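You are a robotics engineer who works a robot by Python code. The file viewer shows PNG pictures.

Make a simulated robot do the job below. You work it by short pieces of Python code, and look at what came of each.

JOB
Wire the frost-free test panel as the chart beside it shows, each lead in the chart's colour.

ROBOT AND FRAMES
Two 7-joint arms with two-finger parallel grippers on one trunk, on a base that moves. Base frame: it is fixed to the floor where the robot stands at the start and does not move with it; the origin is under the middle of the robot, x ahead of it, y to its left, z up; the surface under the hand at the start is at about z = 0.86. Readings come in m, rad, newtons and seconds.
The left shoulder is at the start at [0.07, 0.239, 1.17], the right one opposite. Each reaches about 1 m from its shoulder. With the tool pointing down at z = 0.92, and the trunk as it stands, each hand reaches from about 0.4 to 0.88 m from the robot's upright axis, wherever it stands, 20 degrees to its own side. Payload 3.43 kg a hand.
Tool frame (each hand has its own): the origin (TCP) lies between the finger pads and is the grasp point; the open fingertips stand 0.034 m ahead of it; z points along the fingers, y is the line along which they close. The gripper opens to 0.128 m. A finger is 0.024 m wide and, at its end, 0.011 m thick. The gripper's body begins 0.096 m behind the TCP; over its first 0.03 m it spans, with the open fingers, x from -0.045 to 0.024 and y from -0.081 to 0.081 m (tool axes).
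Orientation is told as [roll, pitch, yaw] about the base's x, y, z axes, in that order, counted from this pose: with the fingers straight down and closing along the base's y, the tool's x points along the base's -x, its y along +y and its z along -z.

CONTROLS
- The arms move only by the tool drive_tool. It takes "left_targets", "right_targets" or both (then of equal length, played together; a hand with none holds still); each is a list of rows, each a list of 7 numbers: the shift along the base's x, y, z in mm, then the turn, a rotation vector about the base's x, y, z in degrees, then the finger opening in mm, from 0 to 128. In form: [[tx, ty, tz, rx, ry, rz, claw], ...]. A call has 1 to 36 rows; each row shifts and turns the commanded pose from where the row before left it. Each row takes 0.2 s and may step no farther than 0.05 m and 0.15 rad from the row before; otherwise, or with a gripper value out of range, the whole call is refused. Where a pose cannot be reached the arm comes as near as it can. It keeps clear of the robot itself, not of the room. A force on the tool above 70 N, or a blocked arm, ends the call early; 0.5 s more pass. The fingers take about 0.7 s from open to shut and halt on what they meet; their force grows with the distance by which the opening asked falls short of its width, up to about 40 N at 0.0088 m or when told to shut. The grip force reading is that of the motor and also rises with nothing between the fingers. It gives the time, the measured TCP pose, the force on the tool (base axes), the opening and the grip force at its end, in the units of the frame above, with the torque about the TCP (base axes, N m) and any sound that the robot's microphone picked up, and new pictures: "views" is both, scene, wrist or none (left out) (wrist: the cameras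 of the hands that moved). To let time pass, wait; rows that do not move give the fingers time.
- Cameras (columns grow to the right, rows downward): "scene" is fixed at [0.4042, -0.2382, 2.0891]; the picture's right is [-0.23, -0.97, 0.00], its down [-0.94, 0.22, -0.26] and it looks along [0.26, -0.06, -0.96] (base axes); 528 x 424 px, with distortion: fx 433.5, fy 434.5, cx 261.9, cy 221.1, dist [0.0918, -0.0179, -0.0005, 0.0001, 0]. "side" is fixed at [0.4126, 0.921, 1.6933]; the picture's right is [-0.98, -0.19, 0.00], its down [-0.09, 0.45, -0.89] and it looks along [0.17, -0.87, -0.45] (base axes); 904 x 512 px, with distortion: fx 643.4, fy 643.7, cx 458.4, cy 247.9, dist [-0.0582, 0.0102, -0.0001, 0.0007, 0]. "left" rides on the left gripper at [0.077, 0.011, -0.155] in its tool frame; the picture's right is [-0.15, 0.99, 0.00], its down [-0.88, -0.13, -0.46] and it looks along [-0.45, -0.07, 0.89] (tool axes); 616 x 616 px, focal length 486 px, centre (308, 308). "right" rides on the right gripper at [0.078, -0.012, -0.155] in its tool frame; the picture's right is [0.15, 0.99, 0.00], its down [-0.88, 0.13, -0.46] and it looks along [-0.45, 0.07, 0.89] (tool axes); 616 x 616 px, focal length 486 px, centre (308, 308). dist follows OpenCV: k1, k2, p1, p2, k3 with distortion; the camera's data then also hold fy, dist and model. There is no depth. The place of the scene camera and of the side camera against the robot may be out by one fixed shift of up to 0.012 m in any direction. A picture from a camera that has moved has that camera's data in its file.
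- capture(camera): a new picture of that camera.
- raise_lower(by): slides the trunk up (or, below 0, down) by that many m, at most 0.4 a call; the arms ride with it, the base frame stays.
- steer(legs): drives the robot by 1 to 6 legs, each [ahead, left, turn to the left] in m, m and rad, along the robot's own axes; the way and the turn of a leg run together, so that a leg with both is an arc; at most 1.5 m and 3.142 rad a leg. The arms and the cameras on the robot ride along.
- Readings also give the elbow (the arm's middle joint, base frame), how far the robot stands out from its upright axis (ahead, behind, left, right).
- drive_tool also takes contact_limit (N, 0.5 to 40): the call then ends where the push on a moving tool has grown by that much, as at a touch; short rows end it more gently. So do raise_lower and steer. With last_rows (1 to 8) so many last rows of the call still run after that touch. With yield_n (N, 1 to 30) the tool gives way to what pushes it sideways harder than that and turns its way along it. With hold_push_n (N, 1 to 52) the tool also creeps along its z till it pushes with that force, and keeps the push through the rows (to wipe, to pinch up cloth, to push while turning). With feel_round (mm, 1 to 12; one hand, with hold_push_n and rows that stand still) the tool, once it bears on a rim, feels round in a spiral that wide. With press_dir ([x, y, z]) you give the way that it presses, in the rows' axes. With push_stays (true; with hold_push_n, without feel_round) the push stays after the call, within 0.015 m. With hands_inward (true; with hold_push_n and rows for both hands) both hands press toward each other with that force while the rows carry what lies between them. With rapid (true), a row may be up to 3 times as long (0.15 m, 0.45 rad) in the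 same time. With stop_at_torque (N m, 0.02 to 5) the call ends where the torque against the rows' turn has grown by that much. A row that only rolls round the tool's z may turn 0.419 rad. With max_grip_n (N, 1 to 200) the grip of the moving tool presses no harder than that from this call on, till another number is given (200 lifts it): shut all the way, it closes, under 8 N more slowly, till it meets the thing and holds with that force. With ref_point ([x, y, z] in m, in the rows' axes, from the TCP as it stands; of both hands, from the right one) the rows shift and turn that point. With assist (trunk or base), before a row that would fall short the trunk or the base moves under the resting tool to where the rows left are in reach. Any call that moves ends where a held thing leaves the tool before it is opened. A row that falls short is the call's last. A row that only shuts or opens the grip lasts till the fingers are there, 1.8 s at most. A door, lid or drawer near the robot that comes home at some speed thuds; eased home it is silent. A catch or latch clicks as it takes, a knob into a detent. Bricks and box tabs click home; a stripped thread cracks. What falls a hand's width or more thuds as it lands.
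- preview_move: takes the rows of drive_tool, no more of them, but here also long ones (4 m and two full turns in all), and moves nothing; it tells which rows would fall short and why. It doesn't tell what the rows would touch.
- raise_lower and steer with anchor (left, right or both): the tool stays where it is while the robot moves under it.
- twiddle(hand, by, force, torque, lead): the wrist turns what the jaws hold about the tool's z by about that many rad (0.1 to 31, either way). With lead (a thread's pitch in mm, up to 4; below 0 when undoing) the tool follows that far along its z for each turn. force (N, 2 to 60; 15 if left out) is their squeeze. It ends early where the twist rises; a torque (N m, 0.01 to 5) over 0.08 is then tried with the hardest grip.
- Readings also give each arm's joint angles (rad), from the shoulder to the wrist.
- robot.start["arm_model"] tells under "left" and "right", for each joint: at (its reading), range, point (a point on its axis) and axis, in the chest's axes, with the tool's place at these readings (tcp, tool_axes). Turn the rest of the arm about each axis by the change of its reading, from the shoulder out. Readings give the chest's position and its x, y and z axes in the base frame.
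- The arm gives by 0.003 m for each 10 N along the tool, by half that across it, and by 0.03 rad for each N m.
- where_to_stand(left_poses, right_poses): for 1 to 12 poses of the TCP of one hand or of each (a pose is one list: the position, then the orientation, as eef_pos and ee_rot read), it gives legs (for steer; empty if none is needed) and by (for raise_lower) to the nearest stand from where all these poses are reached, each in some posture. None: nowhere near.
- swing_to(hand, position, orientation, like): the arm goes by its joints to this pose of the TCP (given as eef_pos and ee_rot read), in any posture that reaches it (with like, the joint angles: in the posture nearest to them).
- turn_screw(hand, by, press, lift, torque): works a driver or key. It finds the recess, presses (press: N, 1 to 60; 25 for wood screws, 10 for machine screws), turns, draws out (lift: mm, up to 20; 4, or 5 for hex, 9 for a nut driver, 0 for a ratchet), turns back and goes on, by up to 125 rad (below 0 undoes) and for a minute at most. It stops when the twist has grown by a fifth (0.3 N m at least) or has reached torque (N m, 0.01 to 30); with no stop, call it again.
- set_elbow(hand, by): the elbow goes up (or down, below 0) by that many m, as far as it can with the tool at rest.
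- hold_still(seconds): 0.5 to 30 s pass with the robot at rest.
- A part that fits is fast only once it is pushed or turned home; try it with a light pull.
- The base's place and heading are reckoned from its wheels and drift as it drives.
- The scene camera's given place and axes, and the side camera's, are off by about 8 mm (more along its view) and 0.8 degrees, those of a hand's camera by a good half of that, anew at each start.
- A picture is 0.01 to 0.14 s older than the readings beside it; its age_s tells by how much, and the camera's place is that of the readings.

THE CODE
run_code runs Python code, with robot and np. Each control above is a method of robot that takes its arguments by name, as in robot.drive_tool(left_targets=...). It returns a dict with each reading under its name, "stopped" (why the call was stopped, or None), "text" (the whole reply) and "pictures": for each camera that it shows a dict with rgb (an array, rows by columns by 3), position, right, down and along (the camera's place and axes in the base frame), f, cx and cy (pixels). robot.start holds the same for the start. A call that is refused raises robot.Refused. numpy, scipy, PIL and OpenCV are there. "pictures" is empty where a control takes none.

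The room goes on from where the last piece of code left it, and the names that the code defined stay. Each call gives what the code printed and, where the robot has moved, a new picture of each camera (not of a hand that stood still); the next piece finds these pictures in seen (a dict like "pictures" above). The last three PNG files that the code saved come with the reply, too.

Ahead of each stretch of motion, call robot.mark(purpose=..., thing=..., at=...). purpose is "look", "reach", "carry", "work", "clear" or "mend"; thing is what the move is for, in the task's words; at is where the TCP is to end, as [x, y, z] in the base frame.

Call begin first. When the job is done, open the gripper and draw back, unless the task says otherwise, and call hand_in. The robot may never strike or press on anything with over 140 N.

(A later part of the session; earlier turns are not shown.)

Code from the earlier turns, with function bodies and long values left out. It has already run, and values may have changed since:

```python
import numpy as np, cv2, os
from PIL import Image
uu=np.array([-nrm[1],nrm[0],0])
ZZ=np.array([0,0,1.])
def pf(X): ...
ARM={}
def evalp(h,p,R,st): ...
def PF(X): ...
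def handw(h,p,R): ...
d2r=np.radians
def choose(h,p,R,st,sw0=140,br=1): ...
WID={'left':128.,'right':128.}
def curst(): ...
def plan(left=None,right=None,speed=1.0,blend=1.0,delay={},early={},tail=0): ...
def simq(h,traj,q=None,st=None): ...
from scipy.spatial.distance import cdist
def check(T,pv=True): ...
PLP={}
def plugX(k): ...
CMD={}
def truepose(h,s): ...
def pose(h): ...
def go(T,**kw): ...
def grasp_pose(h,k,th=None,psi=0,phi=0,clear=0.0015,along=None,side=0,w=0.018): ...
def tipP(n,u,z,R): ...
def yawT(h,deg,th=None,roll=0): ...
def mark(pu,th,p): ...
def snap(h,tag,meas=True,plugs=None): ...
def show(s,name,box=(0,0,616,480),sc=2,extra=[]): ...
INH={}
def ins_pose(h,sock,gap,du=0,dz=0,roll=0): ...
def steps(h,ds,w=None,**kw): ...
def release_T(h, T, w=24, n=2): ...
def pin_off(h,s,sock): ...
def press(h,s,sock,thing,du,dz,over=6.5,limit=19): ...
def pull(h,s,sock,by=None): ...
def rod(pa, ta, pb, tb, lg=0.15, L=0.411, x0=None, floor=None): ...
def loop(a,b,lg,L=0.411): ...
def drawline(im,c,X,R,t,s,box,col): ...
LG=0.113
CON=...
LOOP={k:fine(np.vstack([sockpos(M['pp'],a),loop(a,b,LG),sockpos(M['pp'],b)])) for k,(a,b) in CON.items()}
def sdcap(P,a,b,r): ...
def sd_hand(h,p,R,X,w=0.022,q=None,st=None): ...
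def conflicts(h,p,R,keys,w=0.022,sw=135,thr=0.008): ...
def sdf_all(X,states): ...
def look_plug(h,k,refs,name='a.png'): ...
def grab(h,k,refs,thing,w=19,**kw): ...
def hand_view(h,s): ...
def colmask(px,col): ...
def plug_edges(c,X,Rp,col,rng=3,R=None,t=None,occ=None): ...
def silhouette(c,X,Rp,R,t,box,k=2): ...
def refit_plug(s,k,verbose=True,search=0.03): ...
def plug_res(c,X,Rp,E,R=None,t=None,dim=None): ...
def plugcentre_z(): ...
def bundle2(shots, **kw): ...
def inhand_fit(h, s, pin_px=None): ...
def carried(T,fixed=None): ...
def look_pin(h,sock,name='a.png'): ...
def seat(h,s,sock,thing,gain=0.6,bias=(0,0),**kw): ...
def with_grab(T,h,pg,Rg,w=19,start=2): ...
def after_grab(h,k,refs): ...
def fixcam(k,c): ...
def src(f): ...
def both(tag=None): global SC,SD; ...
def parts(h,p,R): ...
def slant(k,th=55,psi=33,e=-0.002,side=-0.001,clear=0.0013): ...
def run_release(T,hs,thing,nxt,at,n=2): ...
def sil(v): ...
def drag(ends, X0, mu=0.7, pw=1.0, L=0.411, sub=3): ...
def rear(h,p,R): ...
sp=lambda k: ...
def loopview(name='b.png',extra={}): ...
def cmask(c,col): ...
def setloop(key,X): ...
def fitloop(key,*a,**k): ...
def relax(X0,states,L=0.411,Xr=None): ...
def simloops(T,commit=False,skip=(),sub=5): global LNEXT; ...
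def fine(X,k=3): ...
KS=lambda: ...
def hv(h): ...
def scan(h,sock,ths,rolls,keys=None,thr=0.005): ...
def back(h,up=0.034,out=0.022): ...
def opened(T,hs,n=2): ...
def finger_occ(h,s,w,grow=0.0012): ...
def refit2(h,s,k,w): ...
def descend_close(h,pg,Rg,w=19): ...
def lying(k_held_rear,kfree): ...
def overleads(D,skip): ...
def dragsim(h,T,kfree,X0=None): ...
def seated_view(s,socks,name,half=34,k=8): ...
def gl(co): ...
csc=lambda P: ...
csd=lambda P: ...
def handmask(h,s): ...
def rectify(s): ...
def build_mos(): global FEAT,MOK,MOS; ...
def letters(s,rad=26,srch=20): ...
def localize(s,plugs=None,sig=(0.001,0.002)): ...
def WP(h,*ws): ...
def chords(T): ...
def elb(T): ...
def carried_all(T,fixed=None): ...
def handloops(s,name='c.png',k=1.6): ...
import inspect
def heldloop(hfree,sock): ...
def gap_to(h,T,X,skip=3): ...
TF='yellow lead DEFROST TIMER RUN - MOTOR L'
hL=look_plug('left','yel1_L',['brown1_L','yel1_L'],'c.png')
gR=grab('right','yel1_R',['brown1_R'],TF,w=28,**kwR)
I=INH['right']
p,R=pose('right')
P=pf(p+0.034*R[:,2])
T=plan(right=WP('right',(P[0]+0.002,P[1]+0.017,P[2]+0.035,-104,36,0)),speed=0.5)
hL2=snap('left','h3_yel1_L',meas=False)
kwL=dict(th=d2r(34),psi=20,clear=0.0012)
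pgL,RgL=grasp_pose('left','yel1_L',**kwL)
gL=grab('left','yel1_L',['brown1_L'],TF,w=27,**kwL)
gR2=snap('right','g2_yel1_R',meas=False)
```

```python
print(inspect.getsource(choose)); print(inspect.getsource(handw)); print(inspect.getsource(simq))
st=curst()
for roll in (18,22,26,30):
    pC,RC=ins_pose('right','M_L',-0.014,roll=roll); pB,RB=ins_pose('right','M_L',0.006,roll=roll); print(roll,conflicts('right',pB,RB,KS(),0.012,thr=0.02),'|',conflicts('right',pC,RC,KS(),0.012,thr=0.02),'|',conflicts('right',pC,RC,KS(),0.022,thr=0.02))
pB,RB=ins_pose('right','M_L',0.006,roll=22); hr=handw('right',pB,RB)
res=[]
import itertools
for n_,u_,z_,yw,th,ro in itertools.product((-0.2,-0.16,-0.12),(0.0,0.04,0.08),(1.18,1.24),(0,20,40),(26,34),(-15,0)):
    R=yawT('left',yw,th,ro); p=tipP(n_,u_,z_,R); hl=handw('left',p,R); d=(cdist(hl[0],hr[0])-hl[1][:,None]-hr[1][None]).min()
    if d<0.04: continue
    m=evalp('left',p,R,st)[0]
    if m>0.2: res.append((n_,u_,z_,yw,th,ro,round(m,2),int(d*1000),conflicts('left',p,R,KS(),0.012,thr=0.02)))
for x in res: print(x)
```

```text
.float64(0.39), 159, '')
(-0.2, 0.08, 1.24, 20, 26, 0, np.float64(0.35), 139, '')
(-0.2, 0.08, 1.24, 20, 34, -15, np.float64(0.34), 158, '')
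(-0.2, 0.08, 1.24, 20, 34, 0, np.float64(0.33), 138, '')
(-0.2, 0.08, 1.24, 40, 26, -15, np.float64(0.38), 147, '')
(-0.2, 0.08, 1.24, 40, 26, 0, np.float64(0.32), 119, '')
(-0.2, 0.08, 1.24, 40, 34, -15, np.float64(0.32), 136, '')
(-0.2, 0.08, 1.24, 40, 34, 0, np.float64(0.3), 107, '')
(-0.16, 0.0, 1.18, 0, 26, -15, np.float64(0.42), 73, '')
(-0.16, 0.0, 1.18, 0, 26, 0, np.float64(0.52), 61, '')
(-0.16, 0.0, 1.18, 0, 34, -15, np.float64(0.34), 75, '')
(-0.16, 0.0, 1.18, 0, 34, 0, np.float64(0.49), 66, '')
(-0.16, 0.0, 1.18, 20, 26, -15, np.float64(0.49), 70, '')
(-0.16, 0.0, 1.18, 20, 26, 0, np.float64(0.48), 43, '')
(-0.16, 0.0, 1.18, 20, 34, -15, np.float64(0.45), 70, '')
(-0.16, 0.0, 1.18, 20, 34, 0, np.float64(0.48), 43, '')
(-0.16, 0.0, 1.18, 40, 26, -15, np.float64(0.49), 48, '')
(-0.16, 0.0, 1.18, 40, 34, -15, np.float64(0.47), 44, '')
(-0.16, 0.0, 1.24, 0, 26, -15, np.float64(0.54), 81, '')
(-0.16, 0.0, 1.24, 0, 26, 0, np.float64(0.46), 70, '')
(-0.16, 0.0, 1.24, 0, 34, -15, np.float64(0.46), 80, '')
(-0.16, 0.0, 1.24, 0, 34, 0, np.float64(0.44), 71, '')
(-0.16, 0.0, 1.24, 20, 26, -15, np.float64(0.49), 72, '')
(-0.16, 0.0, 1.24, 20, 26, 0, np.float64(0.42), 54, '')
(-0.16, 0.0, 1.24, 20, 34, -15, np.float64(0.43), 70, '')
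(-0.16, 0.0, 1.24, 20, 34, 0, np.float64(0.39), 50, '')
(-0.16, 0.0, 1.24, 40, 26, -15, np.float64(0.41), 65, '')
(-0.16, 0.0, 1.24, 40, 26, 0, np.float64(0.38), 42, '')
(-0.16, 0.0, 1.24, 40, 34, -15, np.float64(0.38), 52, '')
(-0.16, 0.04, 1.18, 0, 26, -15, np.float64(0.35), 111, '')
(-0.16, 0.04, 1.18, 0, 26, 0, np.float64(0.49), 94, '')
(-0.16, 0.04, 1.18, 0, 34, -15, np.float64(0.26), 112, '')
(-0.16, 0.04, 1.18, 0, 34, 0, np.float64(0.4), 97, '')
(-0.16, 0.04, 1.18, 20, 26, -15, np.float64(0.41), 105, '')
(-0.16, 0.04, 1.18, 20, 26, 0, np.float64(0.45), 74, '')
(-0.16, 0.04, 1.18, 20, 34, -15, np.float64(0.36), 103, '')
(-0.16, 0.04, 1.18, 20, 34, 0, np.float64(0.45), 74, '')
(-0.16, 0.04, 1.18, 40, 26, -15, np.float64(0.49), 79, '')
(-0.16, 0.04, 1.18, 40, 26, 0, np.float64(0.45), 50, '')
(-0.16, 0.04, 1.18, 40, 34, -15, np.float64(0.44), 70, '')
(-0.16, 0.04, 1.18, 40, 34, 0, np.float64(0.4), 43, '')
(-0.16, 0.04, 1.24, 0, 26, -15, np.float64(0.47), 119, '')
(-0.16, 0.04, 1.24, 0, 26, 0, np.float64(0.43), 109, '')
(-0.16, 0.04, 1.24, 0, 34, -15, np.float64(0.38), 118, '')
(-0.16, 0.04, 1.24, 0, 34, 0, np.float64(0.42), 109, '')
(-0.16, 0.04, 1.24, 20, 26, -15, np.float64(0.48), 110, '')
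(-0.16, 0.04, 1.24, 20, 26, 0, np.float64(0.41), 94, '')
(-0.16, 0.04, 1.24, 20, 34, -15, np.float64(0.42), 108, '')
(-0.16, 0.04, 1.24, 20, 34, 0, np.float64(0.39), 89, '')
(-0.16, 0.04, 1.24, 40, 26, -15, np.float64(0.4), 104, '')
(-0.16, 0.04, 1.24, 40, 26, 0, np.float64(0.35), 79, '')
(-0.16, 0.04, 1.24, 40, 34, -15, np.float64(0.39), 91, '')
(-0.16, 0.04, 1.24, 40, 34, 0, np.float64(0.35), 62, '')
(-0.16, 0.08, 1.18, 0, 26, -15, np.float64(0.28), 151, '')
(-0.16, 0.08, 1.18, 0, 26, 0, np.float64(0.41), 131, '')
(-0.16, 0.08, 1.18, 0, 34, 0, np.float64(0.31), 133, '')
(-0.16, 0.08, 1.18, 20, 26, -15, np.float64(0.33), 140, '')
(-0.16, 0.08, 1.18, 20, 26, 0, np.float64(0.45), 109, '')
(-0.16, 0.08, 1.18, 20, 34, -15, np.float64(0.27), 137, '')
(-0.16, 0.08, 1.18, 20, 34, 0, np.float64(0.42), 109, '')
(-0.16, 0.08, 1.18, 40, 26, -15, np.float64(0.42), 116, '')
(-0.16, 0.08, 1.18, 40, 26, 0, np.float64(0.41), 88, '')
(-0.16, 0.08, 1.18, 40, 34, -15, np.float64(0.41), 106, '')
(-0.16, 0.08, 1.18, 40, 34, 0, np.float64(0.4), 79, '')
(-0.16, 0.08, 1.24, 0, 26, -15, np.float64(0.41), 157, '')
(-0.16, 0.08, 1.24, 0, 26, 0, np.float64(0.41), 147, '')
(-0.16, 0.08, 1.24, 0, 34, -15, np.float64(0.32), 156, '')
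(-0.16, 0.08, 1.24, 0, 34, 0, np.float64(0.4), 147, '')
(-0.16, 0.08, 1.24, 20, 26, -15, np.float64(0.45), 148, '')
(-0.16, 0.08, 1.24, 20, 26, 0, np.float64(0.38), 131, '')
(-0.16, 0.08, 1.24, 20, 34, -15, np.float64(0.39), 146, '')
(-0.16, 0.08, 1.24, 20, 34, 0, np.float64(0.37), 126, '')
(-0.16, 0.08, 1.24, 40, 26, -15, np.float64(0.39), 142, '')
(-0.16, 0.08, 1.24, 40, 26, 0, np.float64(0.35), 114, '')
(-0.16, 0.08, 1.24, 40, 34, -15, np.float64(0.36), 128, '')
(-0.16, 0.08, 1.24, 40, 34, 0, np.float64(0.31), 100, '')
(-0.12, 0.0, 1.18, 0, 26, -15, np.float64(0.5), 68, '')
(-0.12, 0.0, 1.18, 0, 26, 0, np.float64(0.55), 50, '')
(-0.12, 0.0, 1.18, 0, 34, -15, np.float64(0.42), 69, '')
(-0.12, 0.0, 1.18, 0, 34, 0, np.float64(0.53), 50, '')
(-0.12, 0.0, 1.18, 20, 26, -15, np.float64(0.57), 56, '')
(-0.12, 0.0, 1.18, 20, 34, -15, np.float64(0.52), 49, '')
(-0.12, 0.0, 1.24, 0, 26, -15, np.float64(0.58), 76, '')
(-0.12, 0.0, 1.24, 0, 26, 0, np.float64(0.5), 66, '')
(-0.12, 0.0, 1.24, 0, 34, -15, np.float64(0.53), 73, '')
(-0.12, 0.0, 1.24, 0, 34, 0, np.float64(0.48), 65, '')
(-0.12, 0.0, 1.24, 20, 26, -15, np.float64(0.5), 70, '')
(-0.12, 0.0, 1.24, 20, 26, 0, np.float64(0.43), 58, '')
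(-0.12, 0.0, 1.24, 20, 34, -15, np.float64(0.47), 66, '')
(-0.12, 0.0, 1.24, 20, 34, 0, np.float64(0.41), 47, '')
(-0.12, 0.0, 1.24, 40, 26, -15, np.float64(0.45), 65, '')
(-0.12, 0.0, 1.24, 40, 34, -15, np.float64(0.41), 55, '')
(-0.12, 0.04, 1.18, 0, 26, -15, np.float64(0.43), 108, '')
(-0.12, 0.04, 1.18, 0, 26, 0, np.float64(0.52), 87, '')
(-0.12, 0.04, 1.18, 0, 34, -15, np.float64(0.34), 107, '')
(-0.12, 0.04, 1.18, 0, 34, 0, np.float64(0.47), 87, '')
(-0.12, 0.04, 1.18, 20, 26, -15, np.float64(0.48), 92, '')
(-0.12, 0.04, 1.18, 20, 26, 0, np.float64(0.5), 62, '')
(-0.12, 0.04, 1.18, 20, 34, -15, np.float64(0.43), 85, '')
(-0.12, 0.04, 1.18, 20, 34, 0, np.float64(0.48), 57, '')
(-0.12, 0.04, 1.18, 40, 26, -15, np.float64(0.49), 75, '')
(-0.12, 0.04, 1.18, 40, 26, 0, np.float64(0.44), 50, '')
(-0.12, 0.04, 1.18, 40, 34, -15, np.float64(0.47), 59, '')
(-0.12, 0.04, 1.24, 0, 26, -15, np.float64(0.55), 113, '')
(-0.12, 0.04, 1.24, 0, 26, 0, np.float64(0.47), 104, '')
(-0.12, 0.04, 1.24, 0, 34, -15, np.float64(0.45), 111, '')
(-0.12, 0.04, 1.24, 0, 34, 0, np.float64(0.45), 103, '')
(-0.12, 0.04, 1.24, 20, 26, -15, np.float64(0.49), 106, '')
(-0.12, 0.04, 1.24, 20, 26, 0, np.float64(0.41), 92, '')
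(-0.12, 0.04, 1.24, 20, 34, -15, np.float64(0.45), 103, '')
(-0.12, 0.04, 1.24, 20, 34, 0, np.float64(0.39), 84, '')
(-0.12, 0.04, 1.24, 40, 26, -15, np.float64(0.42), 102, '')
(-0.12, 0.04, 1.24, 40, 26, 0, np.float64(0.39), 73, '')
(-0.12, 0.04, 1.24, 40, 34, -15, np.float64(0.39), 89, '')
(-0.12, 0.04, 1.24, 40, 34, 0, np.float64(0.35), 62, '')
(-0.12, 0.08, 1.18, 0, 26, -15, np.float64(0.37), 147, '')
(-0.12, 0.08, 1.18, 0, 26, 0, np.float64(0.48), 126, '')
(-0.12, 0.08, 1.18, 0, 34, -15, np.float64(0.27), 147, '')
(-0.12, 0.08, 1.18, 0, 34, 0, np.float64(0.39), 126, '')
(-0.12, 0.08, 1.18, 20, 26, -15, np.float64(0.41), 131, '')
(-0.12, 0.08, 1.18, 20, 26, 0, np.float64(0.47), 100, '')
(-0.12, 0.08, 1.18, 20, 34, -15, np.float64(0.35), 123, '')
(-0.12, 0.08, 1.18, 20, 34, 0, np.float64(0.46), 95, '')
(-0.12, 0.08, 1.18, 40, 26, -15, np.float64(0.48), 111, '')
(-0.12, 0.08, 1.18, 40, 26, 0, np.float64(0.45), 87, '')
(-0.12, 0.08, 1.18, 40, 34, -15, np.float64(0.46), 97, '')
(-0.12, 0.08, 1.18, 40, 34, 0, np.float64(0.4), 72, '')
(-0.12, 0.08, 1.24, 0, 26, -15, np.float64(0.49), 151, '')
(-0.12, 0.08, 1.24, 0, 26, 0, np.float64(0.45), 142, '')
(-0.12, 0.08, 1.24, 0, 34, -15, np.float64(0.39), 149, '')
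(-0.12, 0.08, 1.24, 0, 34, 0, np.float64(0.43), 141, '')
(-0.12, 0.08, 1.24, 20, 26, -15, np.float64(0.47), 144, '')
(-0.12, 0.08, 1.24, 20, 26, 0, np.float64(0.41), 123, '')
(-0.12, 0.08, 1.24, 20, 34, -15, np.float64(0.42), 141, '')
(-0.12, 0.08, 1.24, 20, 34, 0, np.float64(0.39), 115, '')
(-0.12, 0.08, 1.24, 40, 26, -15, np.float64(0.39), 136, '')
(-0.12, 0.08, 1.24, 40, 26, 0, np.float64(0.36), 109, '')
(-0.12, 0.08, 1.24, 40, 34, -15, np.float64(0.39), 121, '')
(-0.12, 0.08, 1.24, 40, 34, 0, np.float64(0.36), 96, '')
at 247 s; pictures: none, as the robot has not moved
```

```python
for roll in (16,20,24,28):
    pC,RC=ins_pose('right','M_L',-0.014,roll=roll); pB,RB=ins_pose('right','M_L',0.006,roll=roll); print(roll,conflicts('right',pB,RB,KS(),0.012,thr=0.02),'|',conflicts('right',pC,RC,KS(),0.012,thr=0.02),'|',conflicts('right',pC,RC,KS(),0.022,thr=0.02))
roll=22
pB,RB=ins_pose('right','M_L',0.006,roll=roll)
def planF(dl=0,el=3):
    return plan(left=WP('left',(-0.232,-0.05,0.93,60,32,0),(-0.25,-0.005,1.06,35,30,0),(-0.21,0.015,1.19,12,30,-6),(-0.15,0.012,1.24,5,32,-10)),
       right=WP('right',(-0.225,-0.44,0.98,-92,32,0),(-0.235,-0.33,1.09,-55,32,5),(-0.19,-0.19,1.18,-15,36,16),(-0.115,-0.128,1.16,0,38,roll),(-0.06,-0.113,1.133,0,38,roll))+[(pB,RB)],speed=0.85,delay={'left':dl},early={'left':el})
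T=planF(); check(T,False); simloops(T); print(chords(T)); print(elb(T)); X=carried(T); print(overleads(carried_all(T),'yel1')); print(np.round(PF(X)[::2],3).tolist())
```

```text
16 j:fing7 | j:fing10 | j:fing5
20 j:fing10 | j:fing14 | j:fing10
24 j:fing14 | j:fing19 | j:fing14
28 j:fing17 |  | j:fing18
left rows 21 {'h_table': 29} jointmargin 0.19 (j2) qend [ 2.31  0.41 -1.57  1.97 -1.4   1.67 -1.11]
right rows 21 {'h_panel': 51, 'a_rwall': 27} jointmargin 0.29 (j4) qend [ 1.96  0.58 -1.68  1.82 -1.59  0.92 -2.02]
arm-arm min 21 mm at row 5; tips apart max 0.423
 loop j min gap 11 mm, max push 0 mm, end [0. 0. 0.] 
 loop g min gap 19 mm, max push 0 mm, end [0. 0. 0.] 
 loop c min gap 14 mm, max push 0 mm, end [0. 0. 0.] 
[409, 403, 391, 377, 364, 353, 342, 332, 321, 307, 292, 275, 258, 242, 224, 205, 185, 172, 170, 183, 195, 201]
[41, 39, 35, 32, 30, 29, 28, 27, 27, 27, 27, 27, 27, 27, 27, 28, 31, 37, 46, 59, 69, 72]
 carried cable: height over table [5, 6, 11, 26, 45, 65, 88, 110, 133, 154, 174, 192, 210, 228, 244, 255, 260, 257, 249, 237, 232, 232] max chord 0.409 {}
{}
[[-0.161, 0.011, 1.24], [-0.201, 0.006, 1.23], [-0.232, -0.002, 1.205], [-0.25, -0.016, 1.172], [-0.251, -0.036, 1.136], [-0.234, -0.059, 1.107], [-0.203, -0.081, 1.092], [-0.165, -0.097, 1.093], [-0.127, -0.106, 1.104], [-0.088, -0.11, 1.118], [-0.048, -0.11, 1.126]]
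at 247 s; pictures: none, as the robot has not moved
```

```python
roll=24
pB,RB=ins_pose('right','M_L',0.006,roll=roll)
def planF(a,b,c,el=3,l1=(-0.238,-0.042,0.93,58,30,0)):
    return plan(left=WP('left',l1,(-0.25,0.01,1.05,35,28,0),(-0.21,0.022,1.19,12,30,-6),(-0.15,0.012,1.24,5,32,-10)),
       right=WP('right',a,b,c,(-0.115,-0.128,1.16,0,38,roll),(-0.06,-0.113,1.133,0,38,roll))+[(pB,RB)],speed=0.85,early={'left':el})
for a,b,c,el in [((-0.222,-0.44,0.98,-102,28,0),(-0.225,-0.33,1.08,-70,28,0),(-0.19,-0.19,1.18,-20,34,14),4),
                 ((-0.222,-0.44,0.98,-102,28,0),(-0.225,-0.32,1.08,-75,28,0),(-0.19,-0.185,1.18,-25,34,12),6),
                 ((-0.222,-0.435,0.98,-104,26,0),(-0.222,-0.31,1.07,-75,26,0),(-0.19,-0.18,1.18,-22,32,12),6)]:
    T=planF(a,b,c,el); check(T,False); print(chords(T)); print(elb(T))
```

```text
left rows 22 {'h_table': 29} jointmargin 0.19 (j2) qend [ 2.32  0.41 -1.58  1.97 -1.4   1.66 -1.11]
right rows 22 {'h_panel': 51, 'a_rwall': 34} jointmargin 0.32 (j6) qend [ 1.91  0.6  -1.61  1.82 -1.6   0.95 -2.02]
arm-arm min 31 mm at row 7; tips apart max 0.423
[409, 405, 395, 382, 367, 354, 342, 330, 319, 307, 293, 279, 264, 250, 234, 217, 199, 185, 173, 169, 183, 195, 201]
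[41, 39, 37, 36, 38, 41, 45, 49, 52, 51, 50, 48, 46, 43, 41, 39, 36, 34, 34, 39, 53, 62, 66]
left rows 22 {'h_table': 29} jointmargin 0.19 (j2) qend [ 2.32  0.41 -1.58  1.97 -1.4   1.66 -1.11]
right rows 22 {'h_panel': 51, 'a_rwall': 36} jointmargin 0.30 (j6) qend [ 1.89  0.6  -1.59  1.82 -1.61  0.96 -2.02]
arm-arm min 27 mm at row 9; tips apart max 0.423
[409, 405, 395, 382, 366, 349, 333, 317, 303, 291, 277, 264, 251, 235, 219, 203, 190, 179, 170, 169, 183, 195, 201]
[41, 39, 37, 36, 40, 46, 53, 60, 63, 63, 62, 61, 59, 57, 55, 51, 46, 40, 36, 39, 52, 62, 65]
left rows 23 {'h_table': 29} jointmargin 0.19 (j2) qend [ 2.32  0.41 -1.58  1.97 -1.4   1.66 -1.11]
right rows 23 {'h_panel': 51, 'a_rwall': 36} jointmargin 0.31 (j6) qend [ 1.89  0.6  -1.58  1.82 -1.61  0.97 -2.02]
arm-arm min 26 mm at row 10; tips apart max 0.423
[409, 404, 393, 379, 362, 345, 329, 314, 300, 289, 278, 267, 256, 245, 231, 216, 202, 188, 177, 169, 169, 183, 195, 201]
[41, 39, 36, 36, 39, 44, 51, 58, 63, 63, 62, 61, 59, 57, 55, 53, 49, 45, 39, 36, 39, 52, 61, 65]
at 247 s; pictures: none, as the robot has not moved
```

```python
T=plan(left=WP('left',(-0.238,-0.038,0.93,56,28,0),(-0.25,0.028,1.04,32,26,-4),(-0.21,0.03,1.19,12,30,-8),(-0.15,0.015,1.24,5,32,-10)),
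       right=WP('right',(-0.222,-0.44,0.98,-102,28,0),(-0.222,-0.33,1.08,-72,28,0),(-0.19,-0.19,1.18,-22,34,13),(-0.115,-0.128,1.16,0,38,roll),(-0.06,-0.113,1.133,0,38,roll))+[(pB,RB)],speed=0.85,early={'left':4})
check(T,True); simloops(T); print(chords(T)); print(elb(T)); X=carried(T); print(overleads(carried_all(T),'yel1'))
```

```text
left rows 22 {'h_table': 29} jointmargin 0.19 (j2) qend [ 2.34  0.42 -1.6   1.98 -1.39  1.64 -1.12]
right rows 22 {'h_panel': 51, 'a_rwall': 35} jointmargin 0.31 (j6) qend [ 1.9   0.6  -1.6   1.82 -1.6   0.95 -2.02]
arm-arm min 55 mm at row 6; tips apart max 0.423
preview: every row is in reach
 loop j min gap 11 mm, max push 0 mm, end [0. 0. 0.] 
 loop g min gap 18 mm, max push 0 mm, end [0. 0. 0.] 
 loop c min gap 14 mm, max push 0 mm, end [0. 0. 0.] 
[409, 405, 397, 386, 373, 362, 351, 342, 332, 321, 305, 288, 271, 254, 236, 217, 199, 186, 175, 172, 185, 197, 202]
[41, 39, 37, 36, 39, 43, 48, 53, 55, 55, 53, 52, 50, 48, 46, 43, 40, 37, 35, 39, 53, 62, 66]
 carried cable: height over table [5, 10, 22, 40, 57, 76, 97, 120, 142, 162, 180, 197, 214, 230, 246, 258, 264, 264, 260, 249, 238, 233, 232] max chord 0.409 {}
{}
at 247 s; pictures: scene, side
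```

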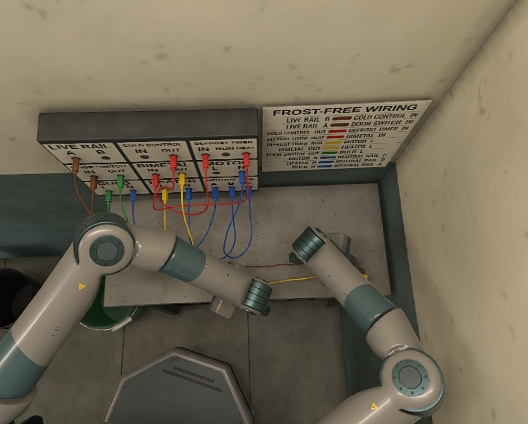

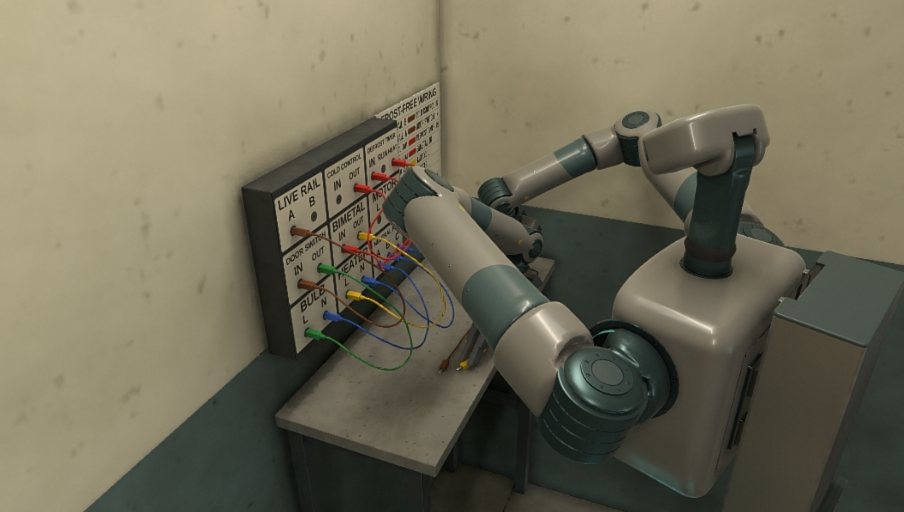

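```python
mark('carry',TF,pB); r=go(T)
sR=look_pin('right','M_L','a.png')
```

```text
left err mm(n,u,z) [-0.9 -0.3 -2.1] deg [-0.05  0.29 -0.08]
right err mm(n,u,z) [-1.1 -1.8 -0. ] deg [-0.07 -0.27 -0.37]
  > left joints allow a turn about the tool's z of: [1.92, -4.363]
  > right joints allow a turn about the tool's z of: [5.061, -0.873]
left tip [-0.15   0.015  1.24 ] F(n,u,z) [ 0.8 -1.  -0.7] w 0.0109 g 39.9 q [ 2.34  0.42 -1.6   1.99 -1.38  1.64 -1.1 ] el [-0.21   0.371  1.449]
right tip [-0.0399 -0.1115  1.1288] F(n,u,z) [ 0.1 -0.2  0.3] w 0.0107 g 40.1 q [ 1.91  0.61 -1.61  1.85 -1.62  0.95 -2.  ] el [-0.448 -0.437  1.292]
t 252.4 chest z 1.1678
right localized on [] [] 7 letters (0.03 px) dn [-0.5  0.4  0.  -0.3  0.1  0.8] rms 0.18
right front edge off 2.13 px -> along 0.70 up 0.63 mm
right pin tip - socket (n,u,z) mm [-6.87 -1.56 -0.94] axis yaw,pitch deg [-0.3  0.2] box [267 225 327 315]
at 252 s; pictures: scene, right, left, side, a.png
```

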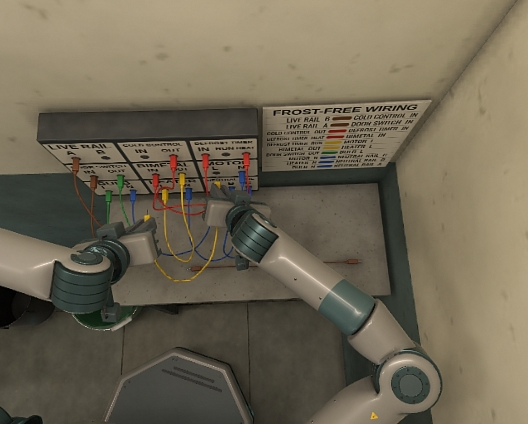

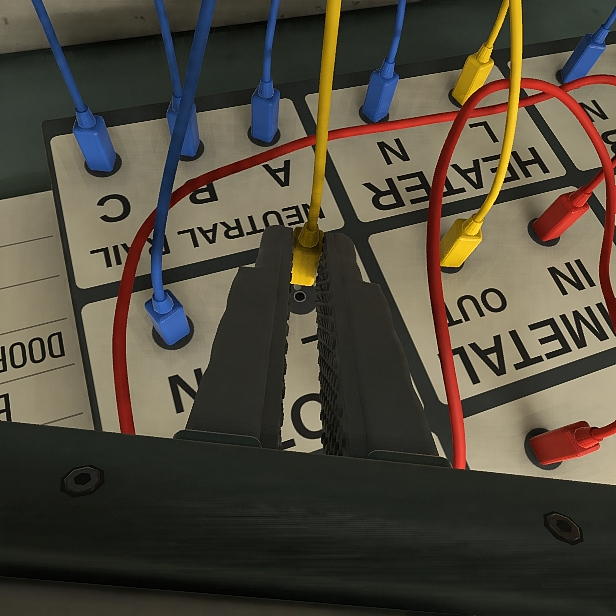

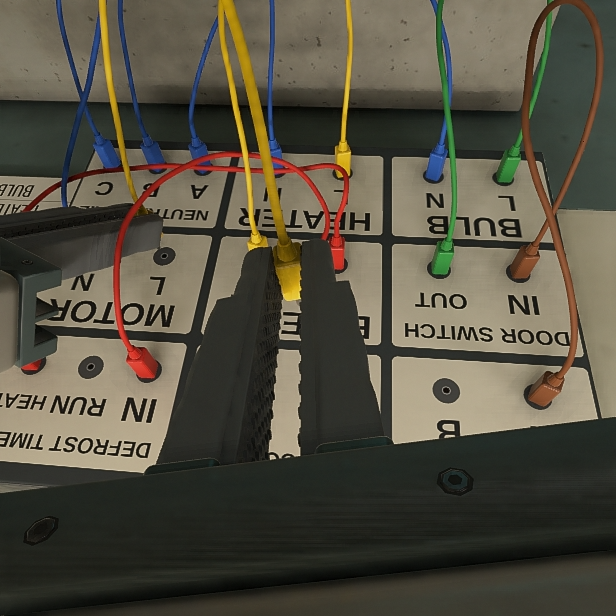

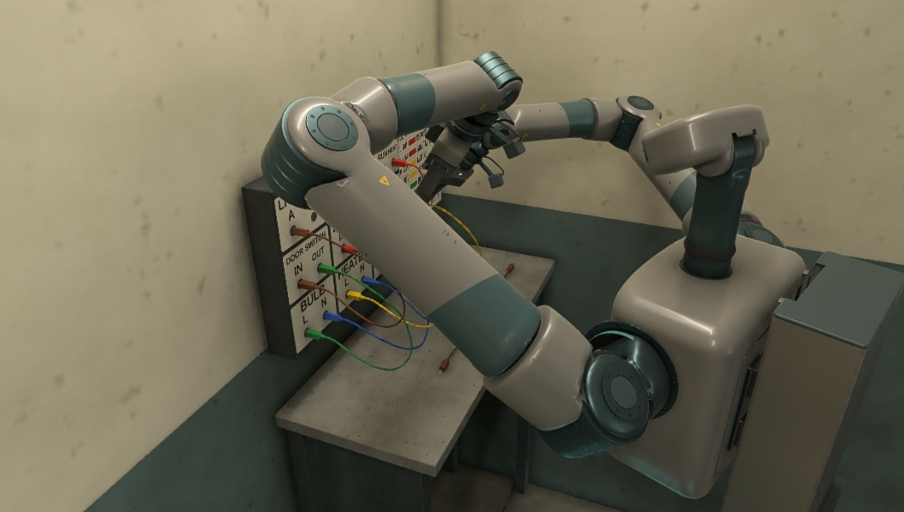

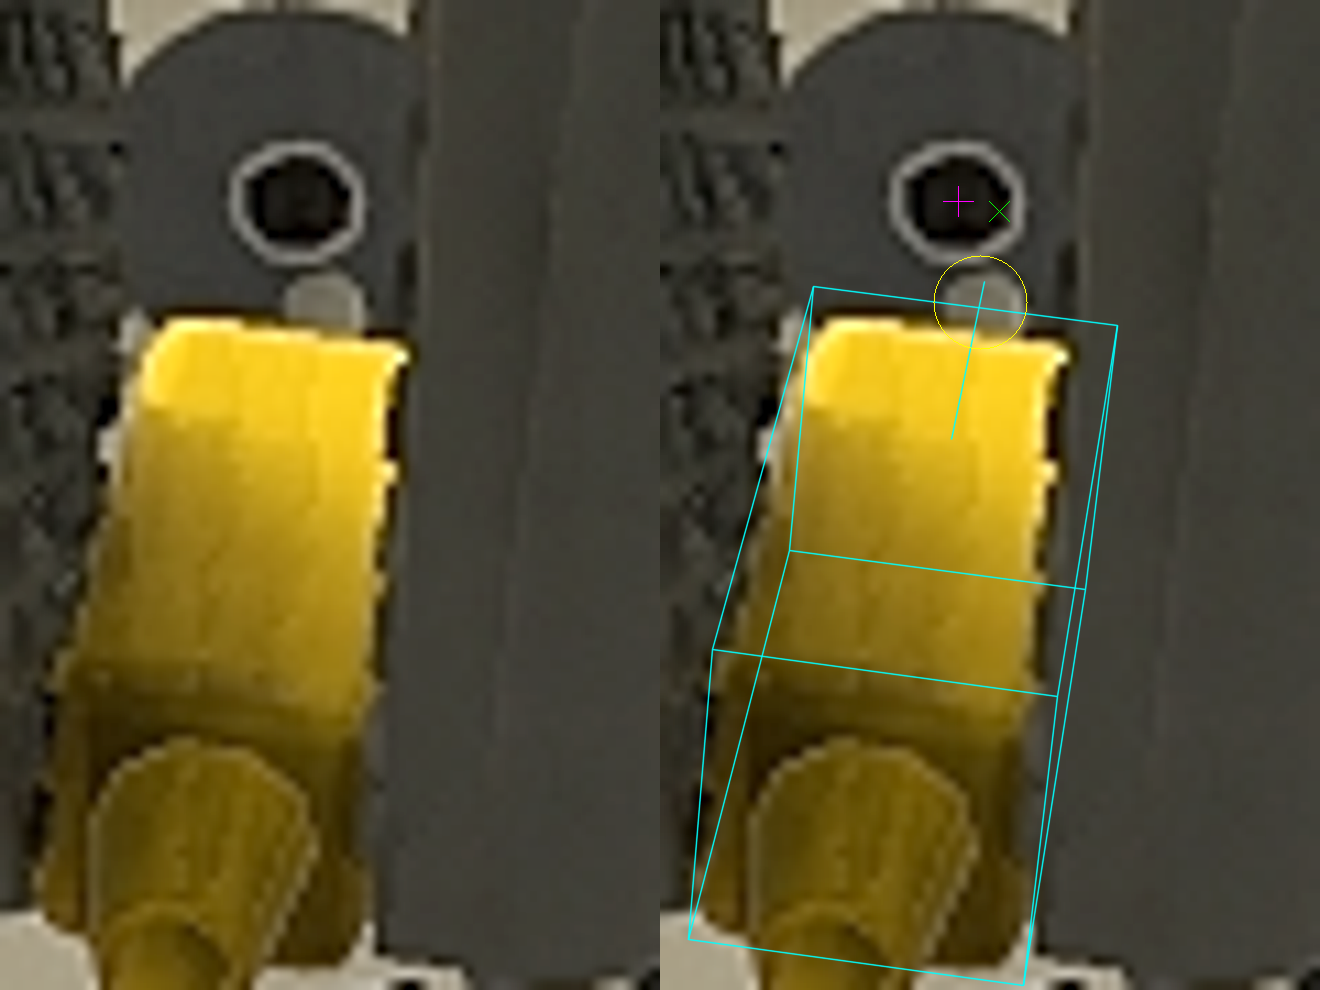

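```python
s3=seat('right',sR,'M_L',TF,gain=0.75,bias=(0.3,0.0))
both()
```

```text
right err mm(n,u,z) [-5.9 -1.   1.9] deg [0.04 0.68 0.09]
  > right joints allow a turn about the tool's z of: [5.061, -0.873]
  > heard: snap
right tip [-0.0137 -0.1115  1.1285] F(n,u,z) [-13.1  -3.    1.5] w 0.0107 g 39.7 q [ 1.9   0.56 -1.6   1.75 -1.58  0.96 -2.06] el [-0.43  -0.424  1.29 ]
t 254.9 chest z 1.1671
right localized on [] [] 9 letters (0.10 px) dn [ 1.4  1.2 -0.2  0.8 -0.5  0.9] rms 0.47
depth [15.36  0.36 -0.25]
right err mm(n,u,z) [ 3.5 -0.8  0.9] deg [-0.17 -0.19 -0.27]
  > right joints allow a turn about the tool's z of: [5.061, -0.873]
right tip [-0.0221 -0.1115  1.1285] F(n,u,z) [ 2.8 -0.9  2.3] w 0.0107 g 39.7 q [ 1.91  0.57 -1.62  1.78 -1.6   0.93 -2.03] el [-0.435 -0.43   1.293]
t 255.8 chest z 1.169
right localized on [] [] 9 letters (0.09 px) dn [ 1.7  1.4 -1.   0.7  0.   0.8] rms 0.55
depth after pull [15.24  0.27 -0.11]
at 256 s; pictures: scene, right, side
```

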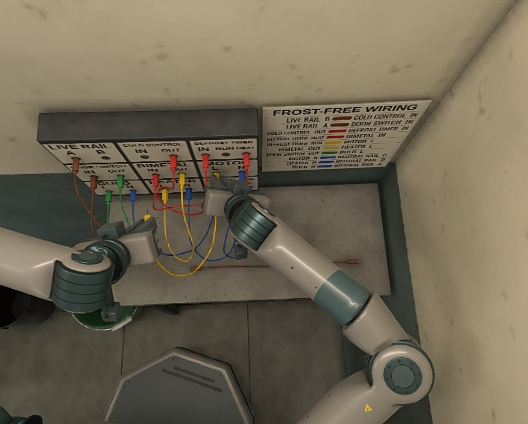

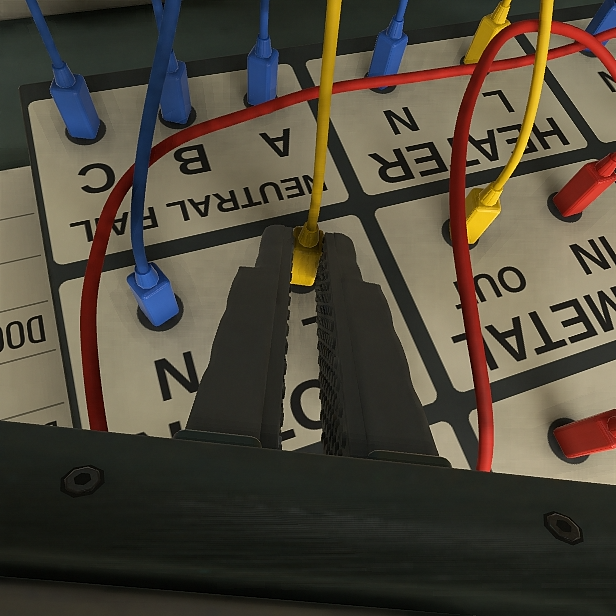

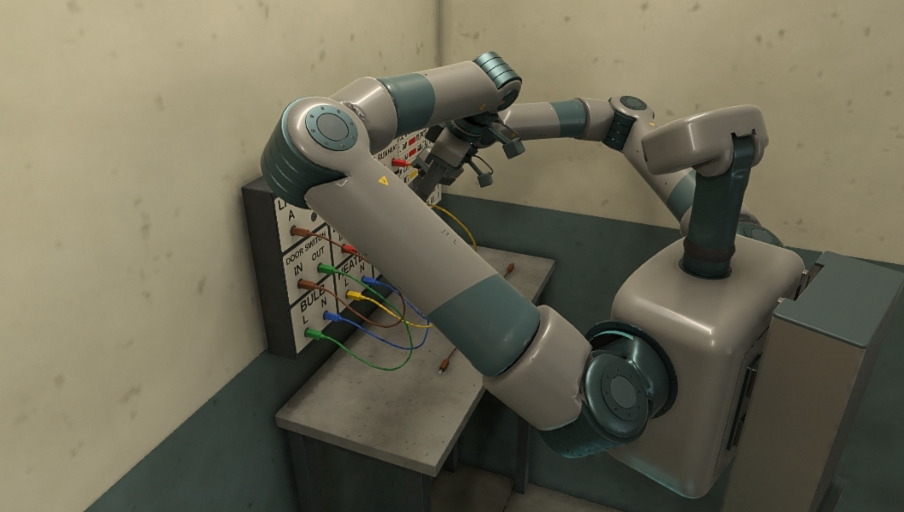

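```python
st=curst()
Xf=loop(*CON['f'],LG); LOOP['f']=fine(Xf); print(np.round(PF(Xf)[::2],3).tolist())
KK=KS()+['f']
for th in (22,30,38,46):
    for psi in (25,35,45):
        for phi in (0,12):
            pg,Rg=grasp_pose('left','brown1_L',th=d2r(th),psi=psi,phi=phi,clear=0.0015)
            print('L',th,psi,phi,np.round(evalp('left',pg,Rg,st)[0],2),conflicts('left',pg,Rg,KK,0.03,thr=0.015),'| hover',conflicts('left',pg+0.02*ZZ,Rg,KK,0.03,thr=0.015))
for h,sock in (('left','LR_B'),('right','CC_IN'),('left','CC_IN'),('right','LR_B')): scan(h,sock,[25,35,45],[-15,0,15],KK,thr=0.012)
```

```text
[[-0.028, -0.11, 1.126], [-0.068, -0.11, 1.116], [-0.105, -0.111, 1.098], [-0.144, -0.118, 1.089], [-0.179, -0.132, 1.102], [-0.192, -0.147, 1.137], [-0.178, -0.155, 1.173], [-0.146, -0.154, 1.2], [-0.109, -0.149, 1.215], [-0.069, -0.143, 1.223], [-0.028, -0.14, 1.226]]
L 22 25 0 0.44 b:fing-7 c:body0 d:box8 f:wrist-18 | hover b:fing-6 c:body-5 d:box1 f:wrist-16
L 22 25 12 0.44 b:fing6 c:body10 d:box8 | hover b:fing2 c:body9 d:box10
L 22 35 0 0.44 b:fing-2 c:body-2 d:box7 f:wrist-1 | hover b:fing-3 c:body-6 d:box1 f:wrist0
L 22 35 12 0.47 b:fing11 d:box8 | hover b:fing7 d:box11
L 22 45 0 0.46 b:fing1 c:body6 d:box6 | hover b:fing0 c:body6 d:box1
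L 22 45 12 0.49 b:fing14 d:box7 | hover b:fing9 d:box12
L 30 25 0 0.35 b:fing-5 c:body-6 f:wrist-6 | hover b:fing-7 c:body-14 f:wrist-12
L 30 25 12 0.35 b:fing6 c:body6 | hover b:fing2 c:body2
L 30 35 0 0.37 b:fing0 c:body-6 f:wrist11 | hover b:fing-2 c:body-7 f:wrist7
L 30 35 12 0.36 b:fing11 | hover b:fing7
L 30 45 0 0.37 b:fing5 c:body6 | hover b:fing1 c:body6
L 30 45 12 0.38  | hover b:fing10
L 38 25 0 0.27 b:fing-3 c:body-11 f:arm3 | hover b:fing-5 c:body-21 f:arm2
L 38 25 12 0.25 b:fing6 c:body7 | hover b:fing2 c:body2
L 38 35 0 0.26 b:fing3 c:body-4 | hover b:fing-1 c:body-6
L 38 35 12 0.29 b:fing12 | hover b:fing7
L 38 45 0 0.29 b:fing10 c:body10 | hover b:fing3 c:body7
L 38 45 12 0.3  | hover b:fing10
L 46 25 0 0.17 b:fing0 c:body-10 f:arm11 | hover b:fing-3 c:body-18 f:arm10
L 46 25 12 0.18 b:fing8 c:body7 | hover b:fing2 c:body3
L 46 35 0 0.19 b:fing7 c:body2 | hover b:fing1 c:body-2
L 46 35 12 0.19  | hover b:fing8
L 46 45 0 0.2  | hover b:fing7 c:body14
L 46 45 12 0.2  | hover b:fing12
LR_B l 25 -15 [0.59] 
LR_B l 25 0 [0.5] 
LR_B l 25 15 [0.42] 
LR_B l 35 -15 [0.54] 
LR_B l 35 0 [0.52] 
LR_B l 35 15 [0.43] 
LR_B l 45 -15 [0.41] 
LR_B l 45 0 [0.49] 
LR_B l 45 15 [0.45] 
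CC_IN r 25 -15 [0.3 0.4] 
CC_IN r 25 0 [0.42 0.35] 
CC_IN r 25 15 [0.54 0.29] 
CC_IN r 35 -15 [0.38 0.36] 
CC_IN r 35 0 [0.49 0.32] 
CC_IN r 35 15 [0.6  0.27] 
CC_IN r 45 -15 [0.44 0.33] 
CC_IN r 45 0 [0.54 0.29] 
CC_IN r 45 15 [0.65 0.25] 
CC_IN l 25 -15 [0.64] 
CC_IN l 25 0 [0.54] 
CC_IN l 25 15 [0.4] 
CC_IN l 35 -15 [0.62] 
CC_IN l 35 0 [0.55] 
CC_IN l 35 15 [0.47] 
CC_IN l 45 -15 [0.53] 
CC_IN l 45 0 [0.55] 
CC_IN l 45 15 [0.46] 
LR_B r 25 -15 [0.12 0.47] 
LR_B r 25 0 [0.26 0.41] 
LR_B r 25 15 [0.39 0.36] 
LR_B r 35 -15 [0.21 0.44] 
LR_B r 35 0 [0.33 0.38] 
LR_B r 35 15 [0.45 0.33] 
LR_B r 45 -15 [0.27 0.41] 
LR_B r 45 0 [0.38 0.36] 
LR_B r 45 15 [0.48 0.32]
at 256 s; pictures: none, as the robot has not moved
```

```python
sL=snap('left','wait_f',meas=False); localize(sL); inhand_fit('left',sL); CMD['left']=truepose('left',sL)
pA,RA=ins_pose('left','DT_RUN',0.006,roll=-3)
WID['right']=22
for psi in (-10,-18,-25):
    kwR=dict(th=d2r(38),psi=psi,clear=0.0012); pgR,RgR=grasp_pose('right','brown1_R',**kwR)
    T=opened(plan(right=[back('right',0.03,0.026)]+WP('right',(-0.11,-0.145,1.205,0,38,22),(-0.185,-0.27,1.19,-45,34,8),(-0.18,-0.41,1.03,-90+psi*0.6,34,0))+[(pgR+0.02*ZZ,RgR,28)],
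              left=WP('left',(-0.115,-0.08,1.25,2,33,-6),(-0.07,-0.135,1.233,0,34,-3))+[(pA,RA)],delay={'left':7}),ARM)
    check(T,False); print(elb(T))
simloops(T)
XS=carried_all(T,{'right':'M_L'})
print(' '.join(gap_to('right',T,XS[i],0).split()[i] for i in range(len(XS))))
carried(T,{'right':'M_L'});
```

```text
left localized on ['LR_B', 'DT_RUN'] [] 23 letters (0.10 px) dn [-0.9  0.5  0.4 -0.2  0.3  0. ] rms 0.25
left front edge off 6.25 px -> along 2.19 up 1.78 mm
left rows 23 {'h_panel': 46} jointmargin 0.37 (j6) qend [ 2.19  0.06 -1.71  1.34 -1.55  1.59 -1.54]
right rows 23 {'h_panel': 31, 'h_table': 47, 'a_rwall': 40} jointmargin 0.29 (j6) qend [ 1.81  0.56 -2.17  1.58 -1.83  1.59 -0.74]
arm-arm min 39 mm at row 16; tips apart max 0.489
[74, 74, 74, 68, 58, 47, 40, 42, 45, 49, 53, 58, 61, 63, 65, 67, 69, 71, 73, 71, 68, 67, 67, 67]
left rows 23 {'h_panel': 46} jointmargin 0.37 (j6) qend [ 2.19  0.06 -1.71  1.34 -1.55  1.59 -1.54]
right rows 23 {'h_panel': 31, 'h_table': 47, 'a_rwall': 41} jointmargin 0.27 (j6) qend [ 1.8   0.53 -2.16  1.48 -1.75  1.63 -0.68]
arm-arm min 37 mm at row 16; tips apart max 0.489
[74, 74, 74, 68, 57, 46, 41, 42, 46, 50, 55, 59, 63, 66, 68, 71, 74, 76, 79, 78, 77, 76, 78, 78]
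left rows 24 {'h_panel': 46} jointmargin 0.37 (j6) qend [ 2.19  0.06 -1.71  1.34 -1.55  1.59 -1.54]
right rows 24 {'h_panel': 31, 'h_table': 47, 'a_rwall': 40} jointmargin 0.25 (j6) qend [ 1.78  0.49 -2.16  1.39 -1.69  1.66 -0.64]
arm-arm min 33 mm at row 16; tips apart max 0.489
[74, 74, 74, 68, 58, 46, 40, 42, 45, 49, 54, 59, 63, 66, 69, 72, 75, 78, 81, 84, 84, 83, 85, 86, 87]
 loop j min gap 11 mm, max push 0 mm, end [0. 0. 0.] 
f-2 f-2 f-2 f8 f37 f73 f102 f109 f119 f132 f148 f164 c163 c138 c116 c96 c78 c73 c75 c88 w98 w108 w128 w143 w149
 carried cable: height over table [232, 232, 232, 232, 232, 232, 232, 232, 232, 232, 231, 230, 228, 227, 226, 225, 224, 223, 222, 221, 221, 221, 223, 224, 225] max chord 0.213 {'g': 19, 'c': 16}
at 256 s; pictures: none, as the robot has not moved
```

```python
TI='brown lead LIVE RAIL B - COLD CONTROL IN'
kwR=dict(th=d2r(38),psi=-4,clear=0.0012); pgR,RgR=grasp_pose('right','brown1_R',**kwR)
T=opened(plan(right=[back('right',0.03,0.026)]+WP('right',(-0.11,-0.145,1.205,-3,38,20),(-0.185,-0.27,1.18,-48,34,6),(-0.18,-0.41,1.02,-92,35,0))+[(pgR+0.02*ZZ,RgR,22)],
          left=WP('left',(-0.115,-0.08,1.25,2,33,-6),(-0.07,-0.135,1.233,0,34,-3))+[(pA,RA)],delay={'left':10}),ARM)
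check(T,True); print(elb(T)); simloops(T)
d_=min((cdist(handw('left',*a[:2])[0],handw('right',*b[:2])[0])-handw('left',*a[:2])[1][:,None]-handw('right',*b[:2])[1][None]).min() for a,b in zip(T['left'],T['right']))
if d_>0.04 and min(elb(T))>35:
    r=run_release(T,['right'],TF,('carry',TF),pA)
    sL=look_pin('left','DT_RUN','a.png')
```

```text
left rows 22 {'h_panel': 46} jointmargin 0.37 (j6) qend [ 2.19  0.06 -1.71  1.34 -1.55  1.59 -1.54]
right rows 22 {'h_panel': 31, 'h_table': 47, 'a_rwall': 48} jointmargin 0.31 (j6) qend [ 1.83  0.59 -2.17  1.65 -1.88  1.55 -0.79]
arm-arm min 72 mm at row 15; tips apart max 0.489
preview: every row is in reach
[74, 74, 74, 68, 59, 51, 48, 50, 54, 58, 63, 67, 70, 70, 69, 69, 70, 70, 67, 63, 60, 59, 59]
 loop j min gap 11 mm, max push 0 mm, end [0. 0. 0.] 
right err mm(n,u,z) [-0.2 -0.6 -0.6] deg [0.1  0.62 0.49]
  > right joints allow a turn about the tool's z of: [5.061, -0.873]
right tip [-0.0201 -0.111   1.1284] F(n,u,z) [ 0.8 -0.4  0. ] w 0.022 g 0.1 q [ 1.91  0.57 -1.62  1.78 -1.58  0.94 -2.05] el [-0.437 -0.425  1.293]
t 256.6 chest z 1.1672
left err mm(n,u,z) [-1.9 -0.7  1.2] deg [ 0.09 -0.13 -0.05]
right err mm(n,u,z) [-1.3  0.1  0.9] deg [0.67 0.01 0.08]
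  > left joints allow a turn about the tool's z of: [1.396, -4.538]
  > right joints allow a turn about the tool's z of: [4.014, -2.269]
left tip [-0.0369 -0.1402  1.2268] F(n,u,z) [-0.6  0.3 -0.1] w 0.0109 g 40.7 q [ 2.2   0.07 -1.71  1.36 -1.55  1.6  -1.53] el [-0.205  0.211  1.417]
right tip [-0.1753 -0.4677  0.8873] F(n,u,z) [ 0.2 -0.2 -0.3] w 0.022 g 0.1 q [ 1.83  0.61 -2.15  1.67 -1.88  1.57 -0.79] el [-0.442 -0.448  1.244]
t 261.9 chest z 1.1682
left localized on [] [] 25 letters (0.09 px) dn [-0.3  0.8  0.3  0.9  0.5  0.4] rms 0.25
left front edge off 6.52 px -> along 2.28 up 1.86 mm
left pin tip - socket (n,u,z) mm [-6.25 -0.12  0.74] axis yaw,pitch deg [-0.1  0. ] box [270 240 330 330]
at 262 s; pictures: scene, right, left, side, a.png
```

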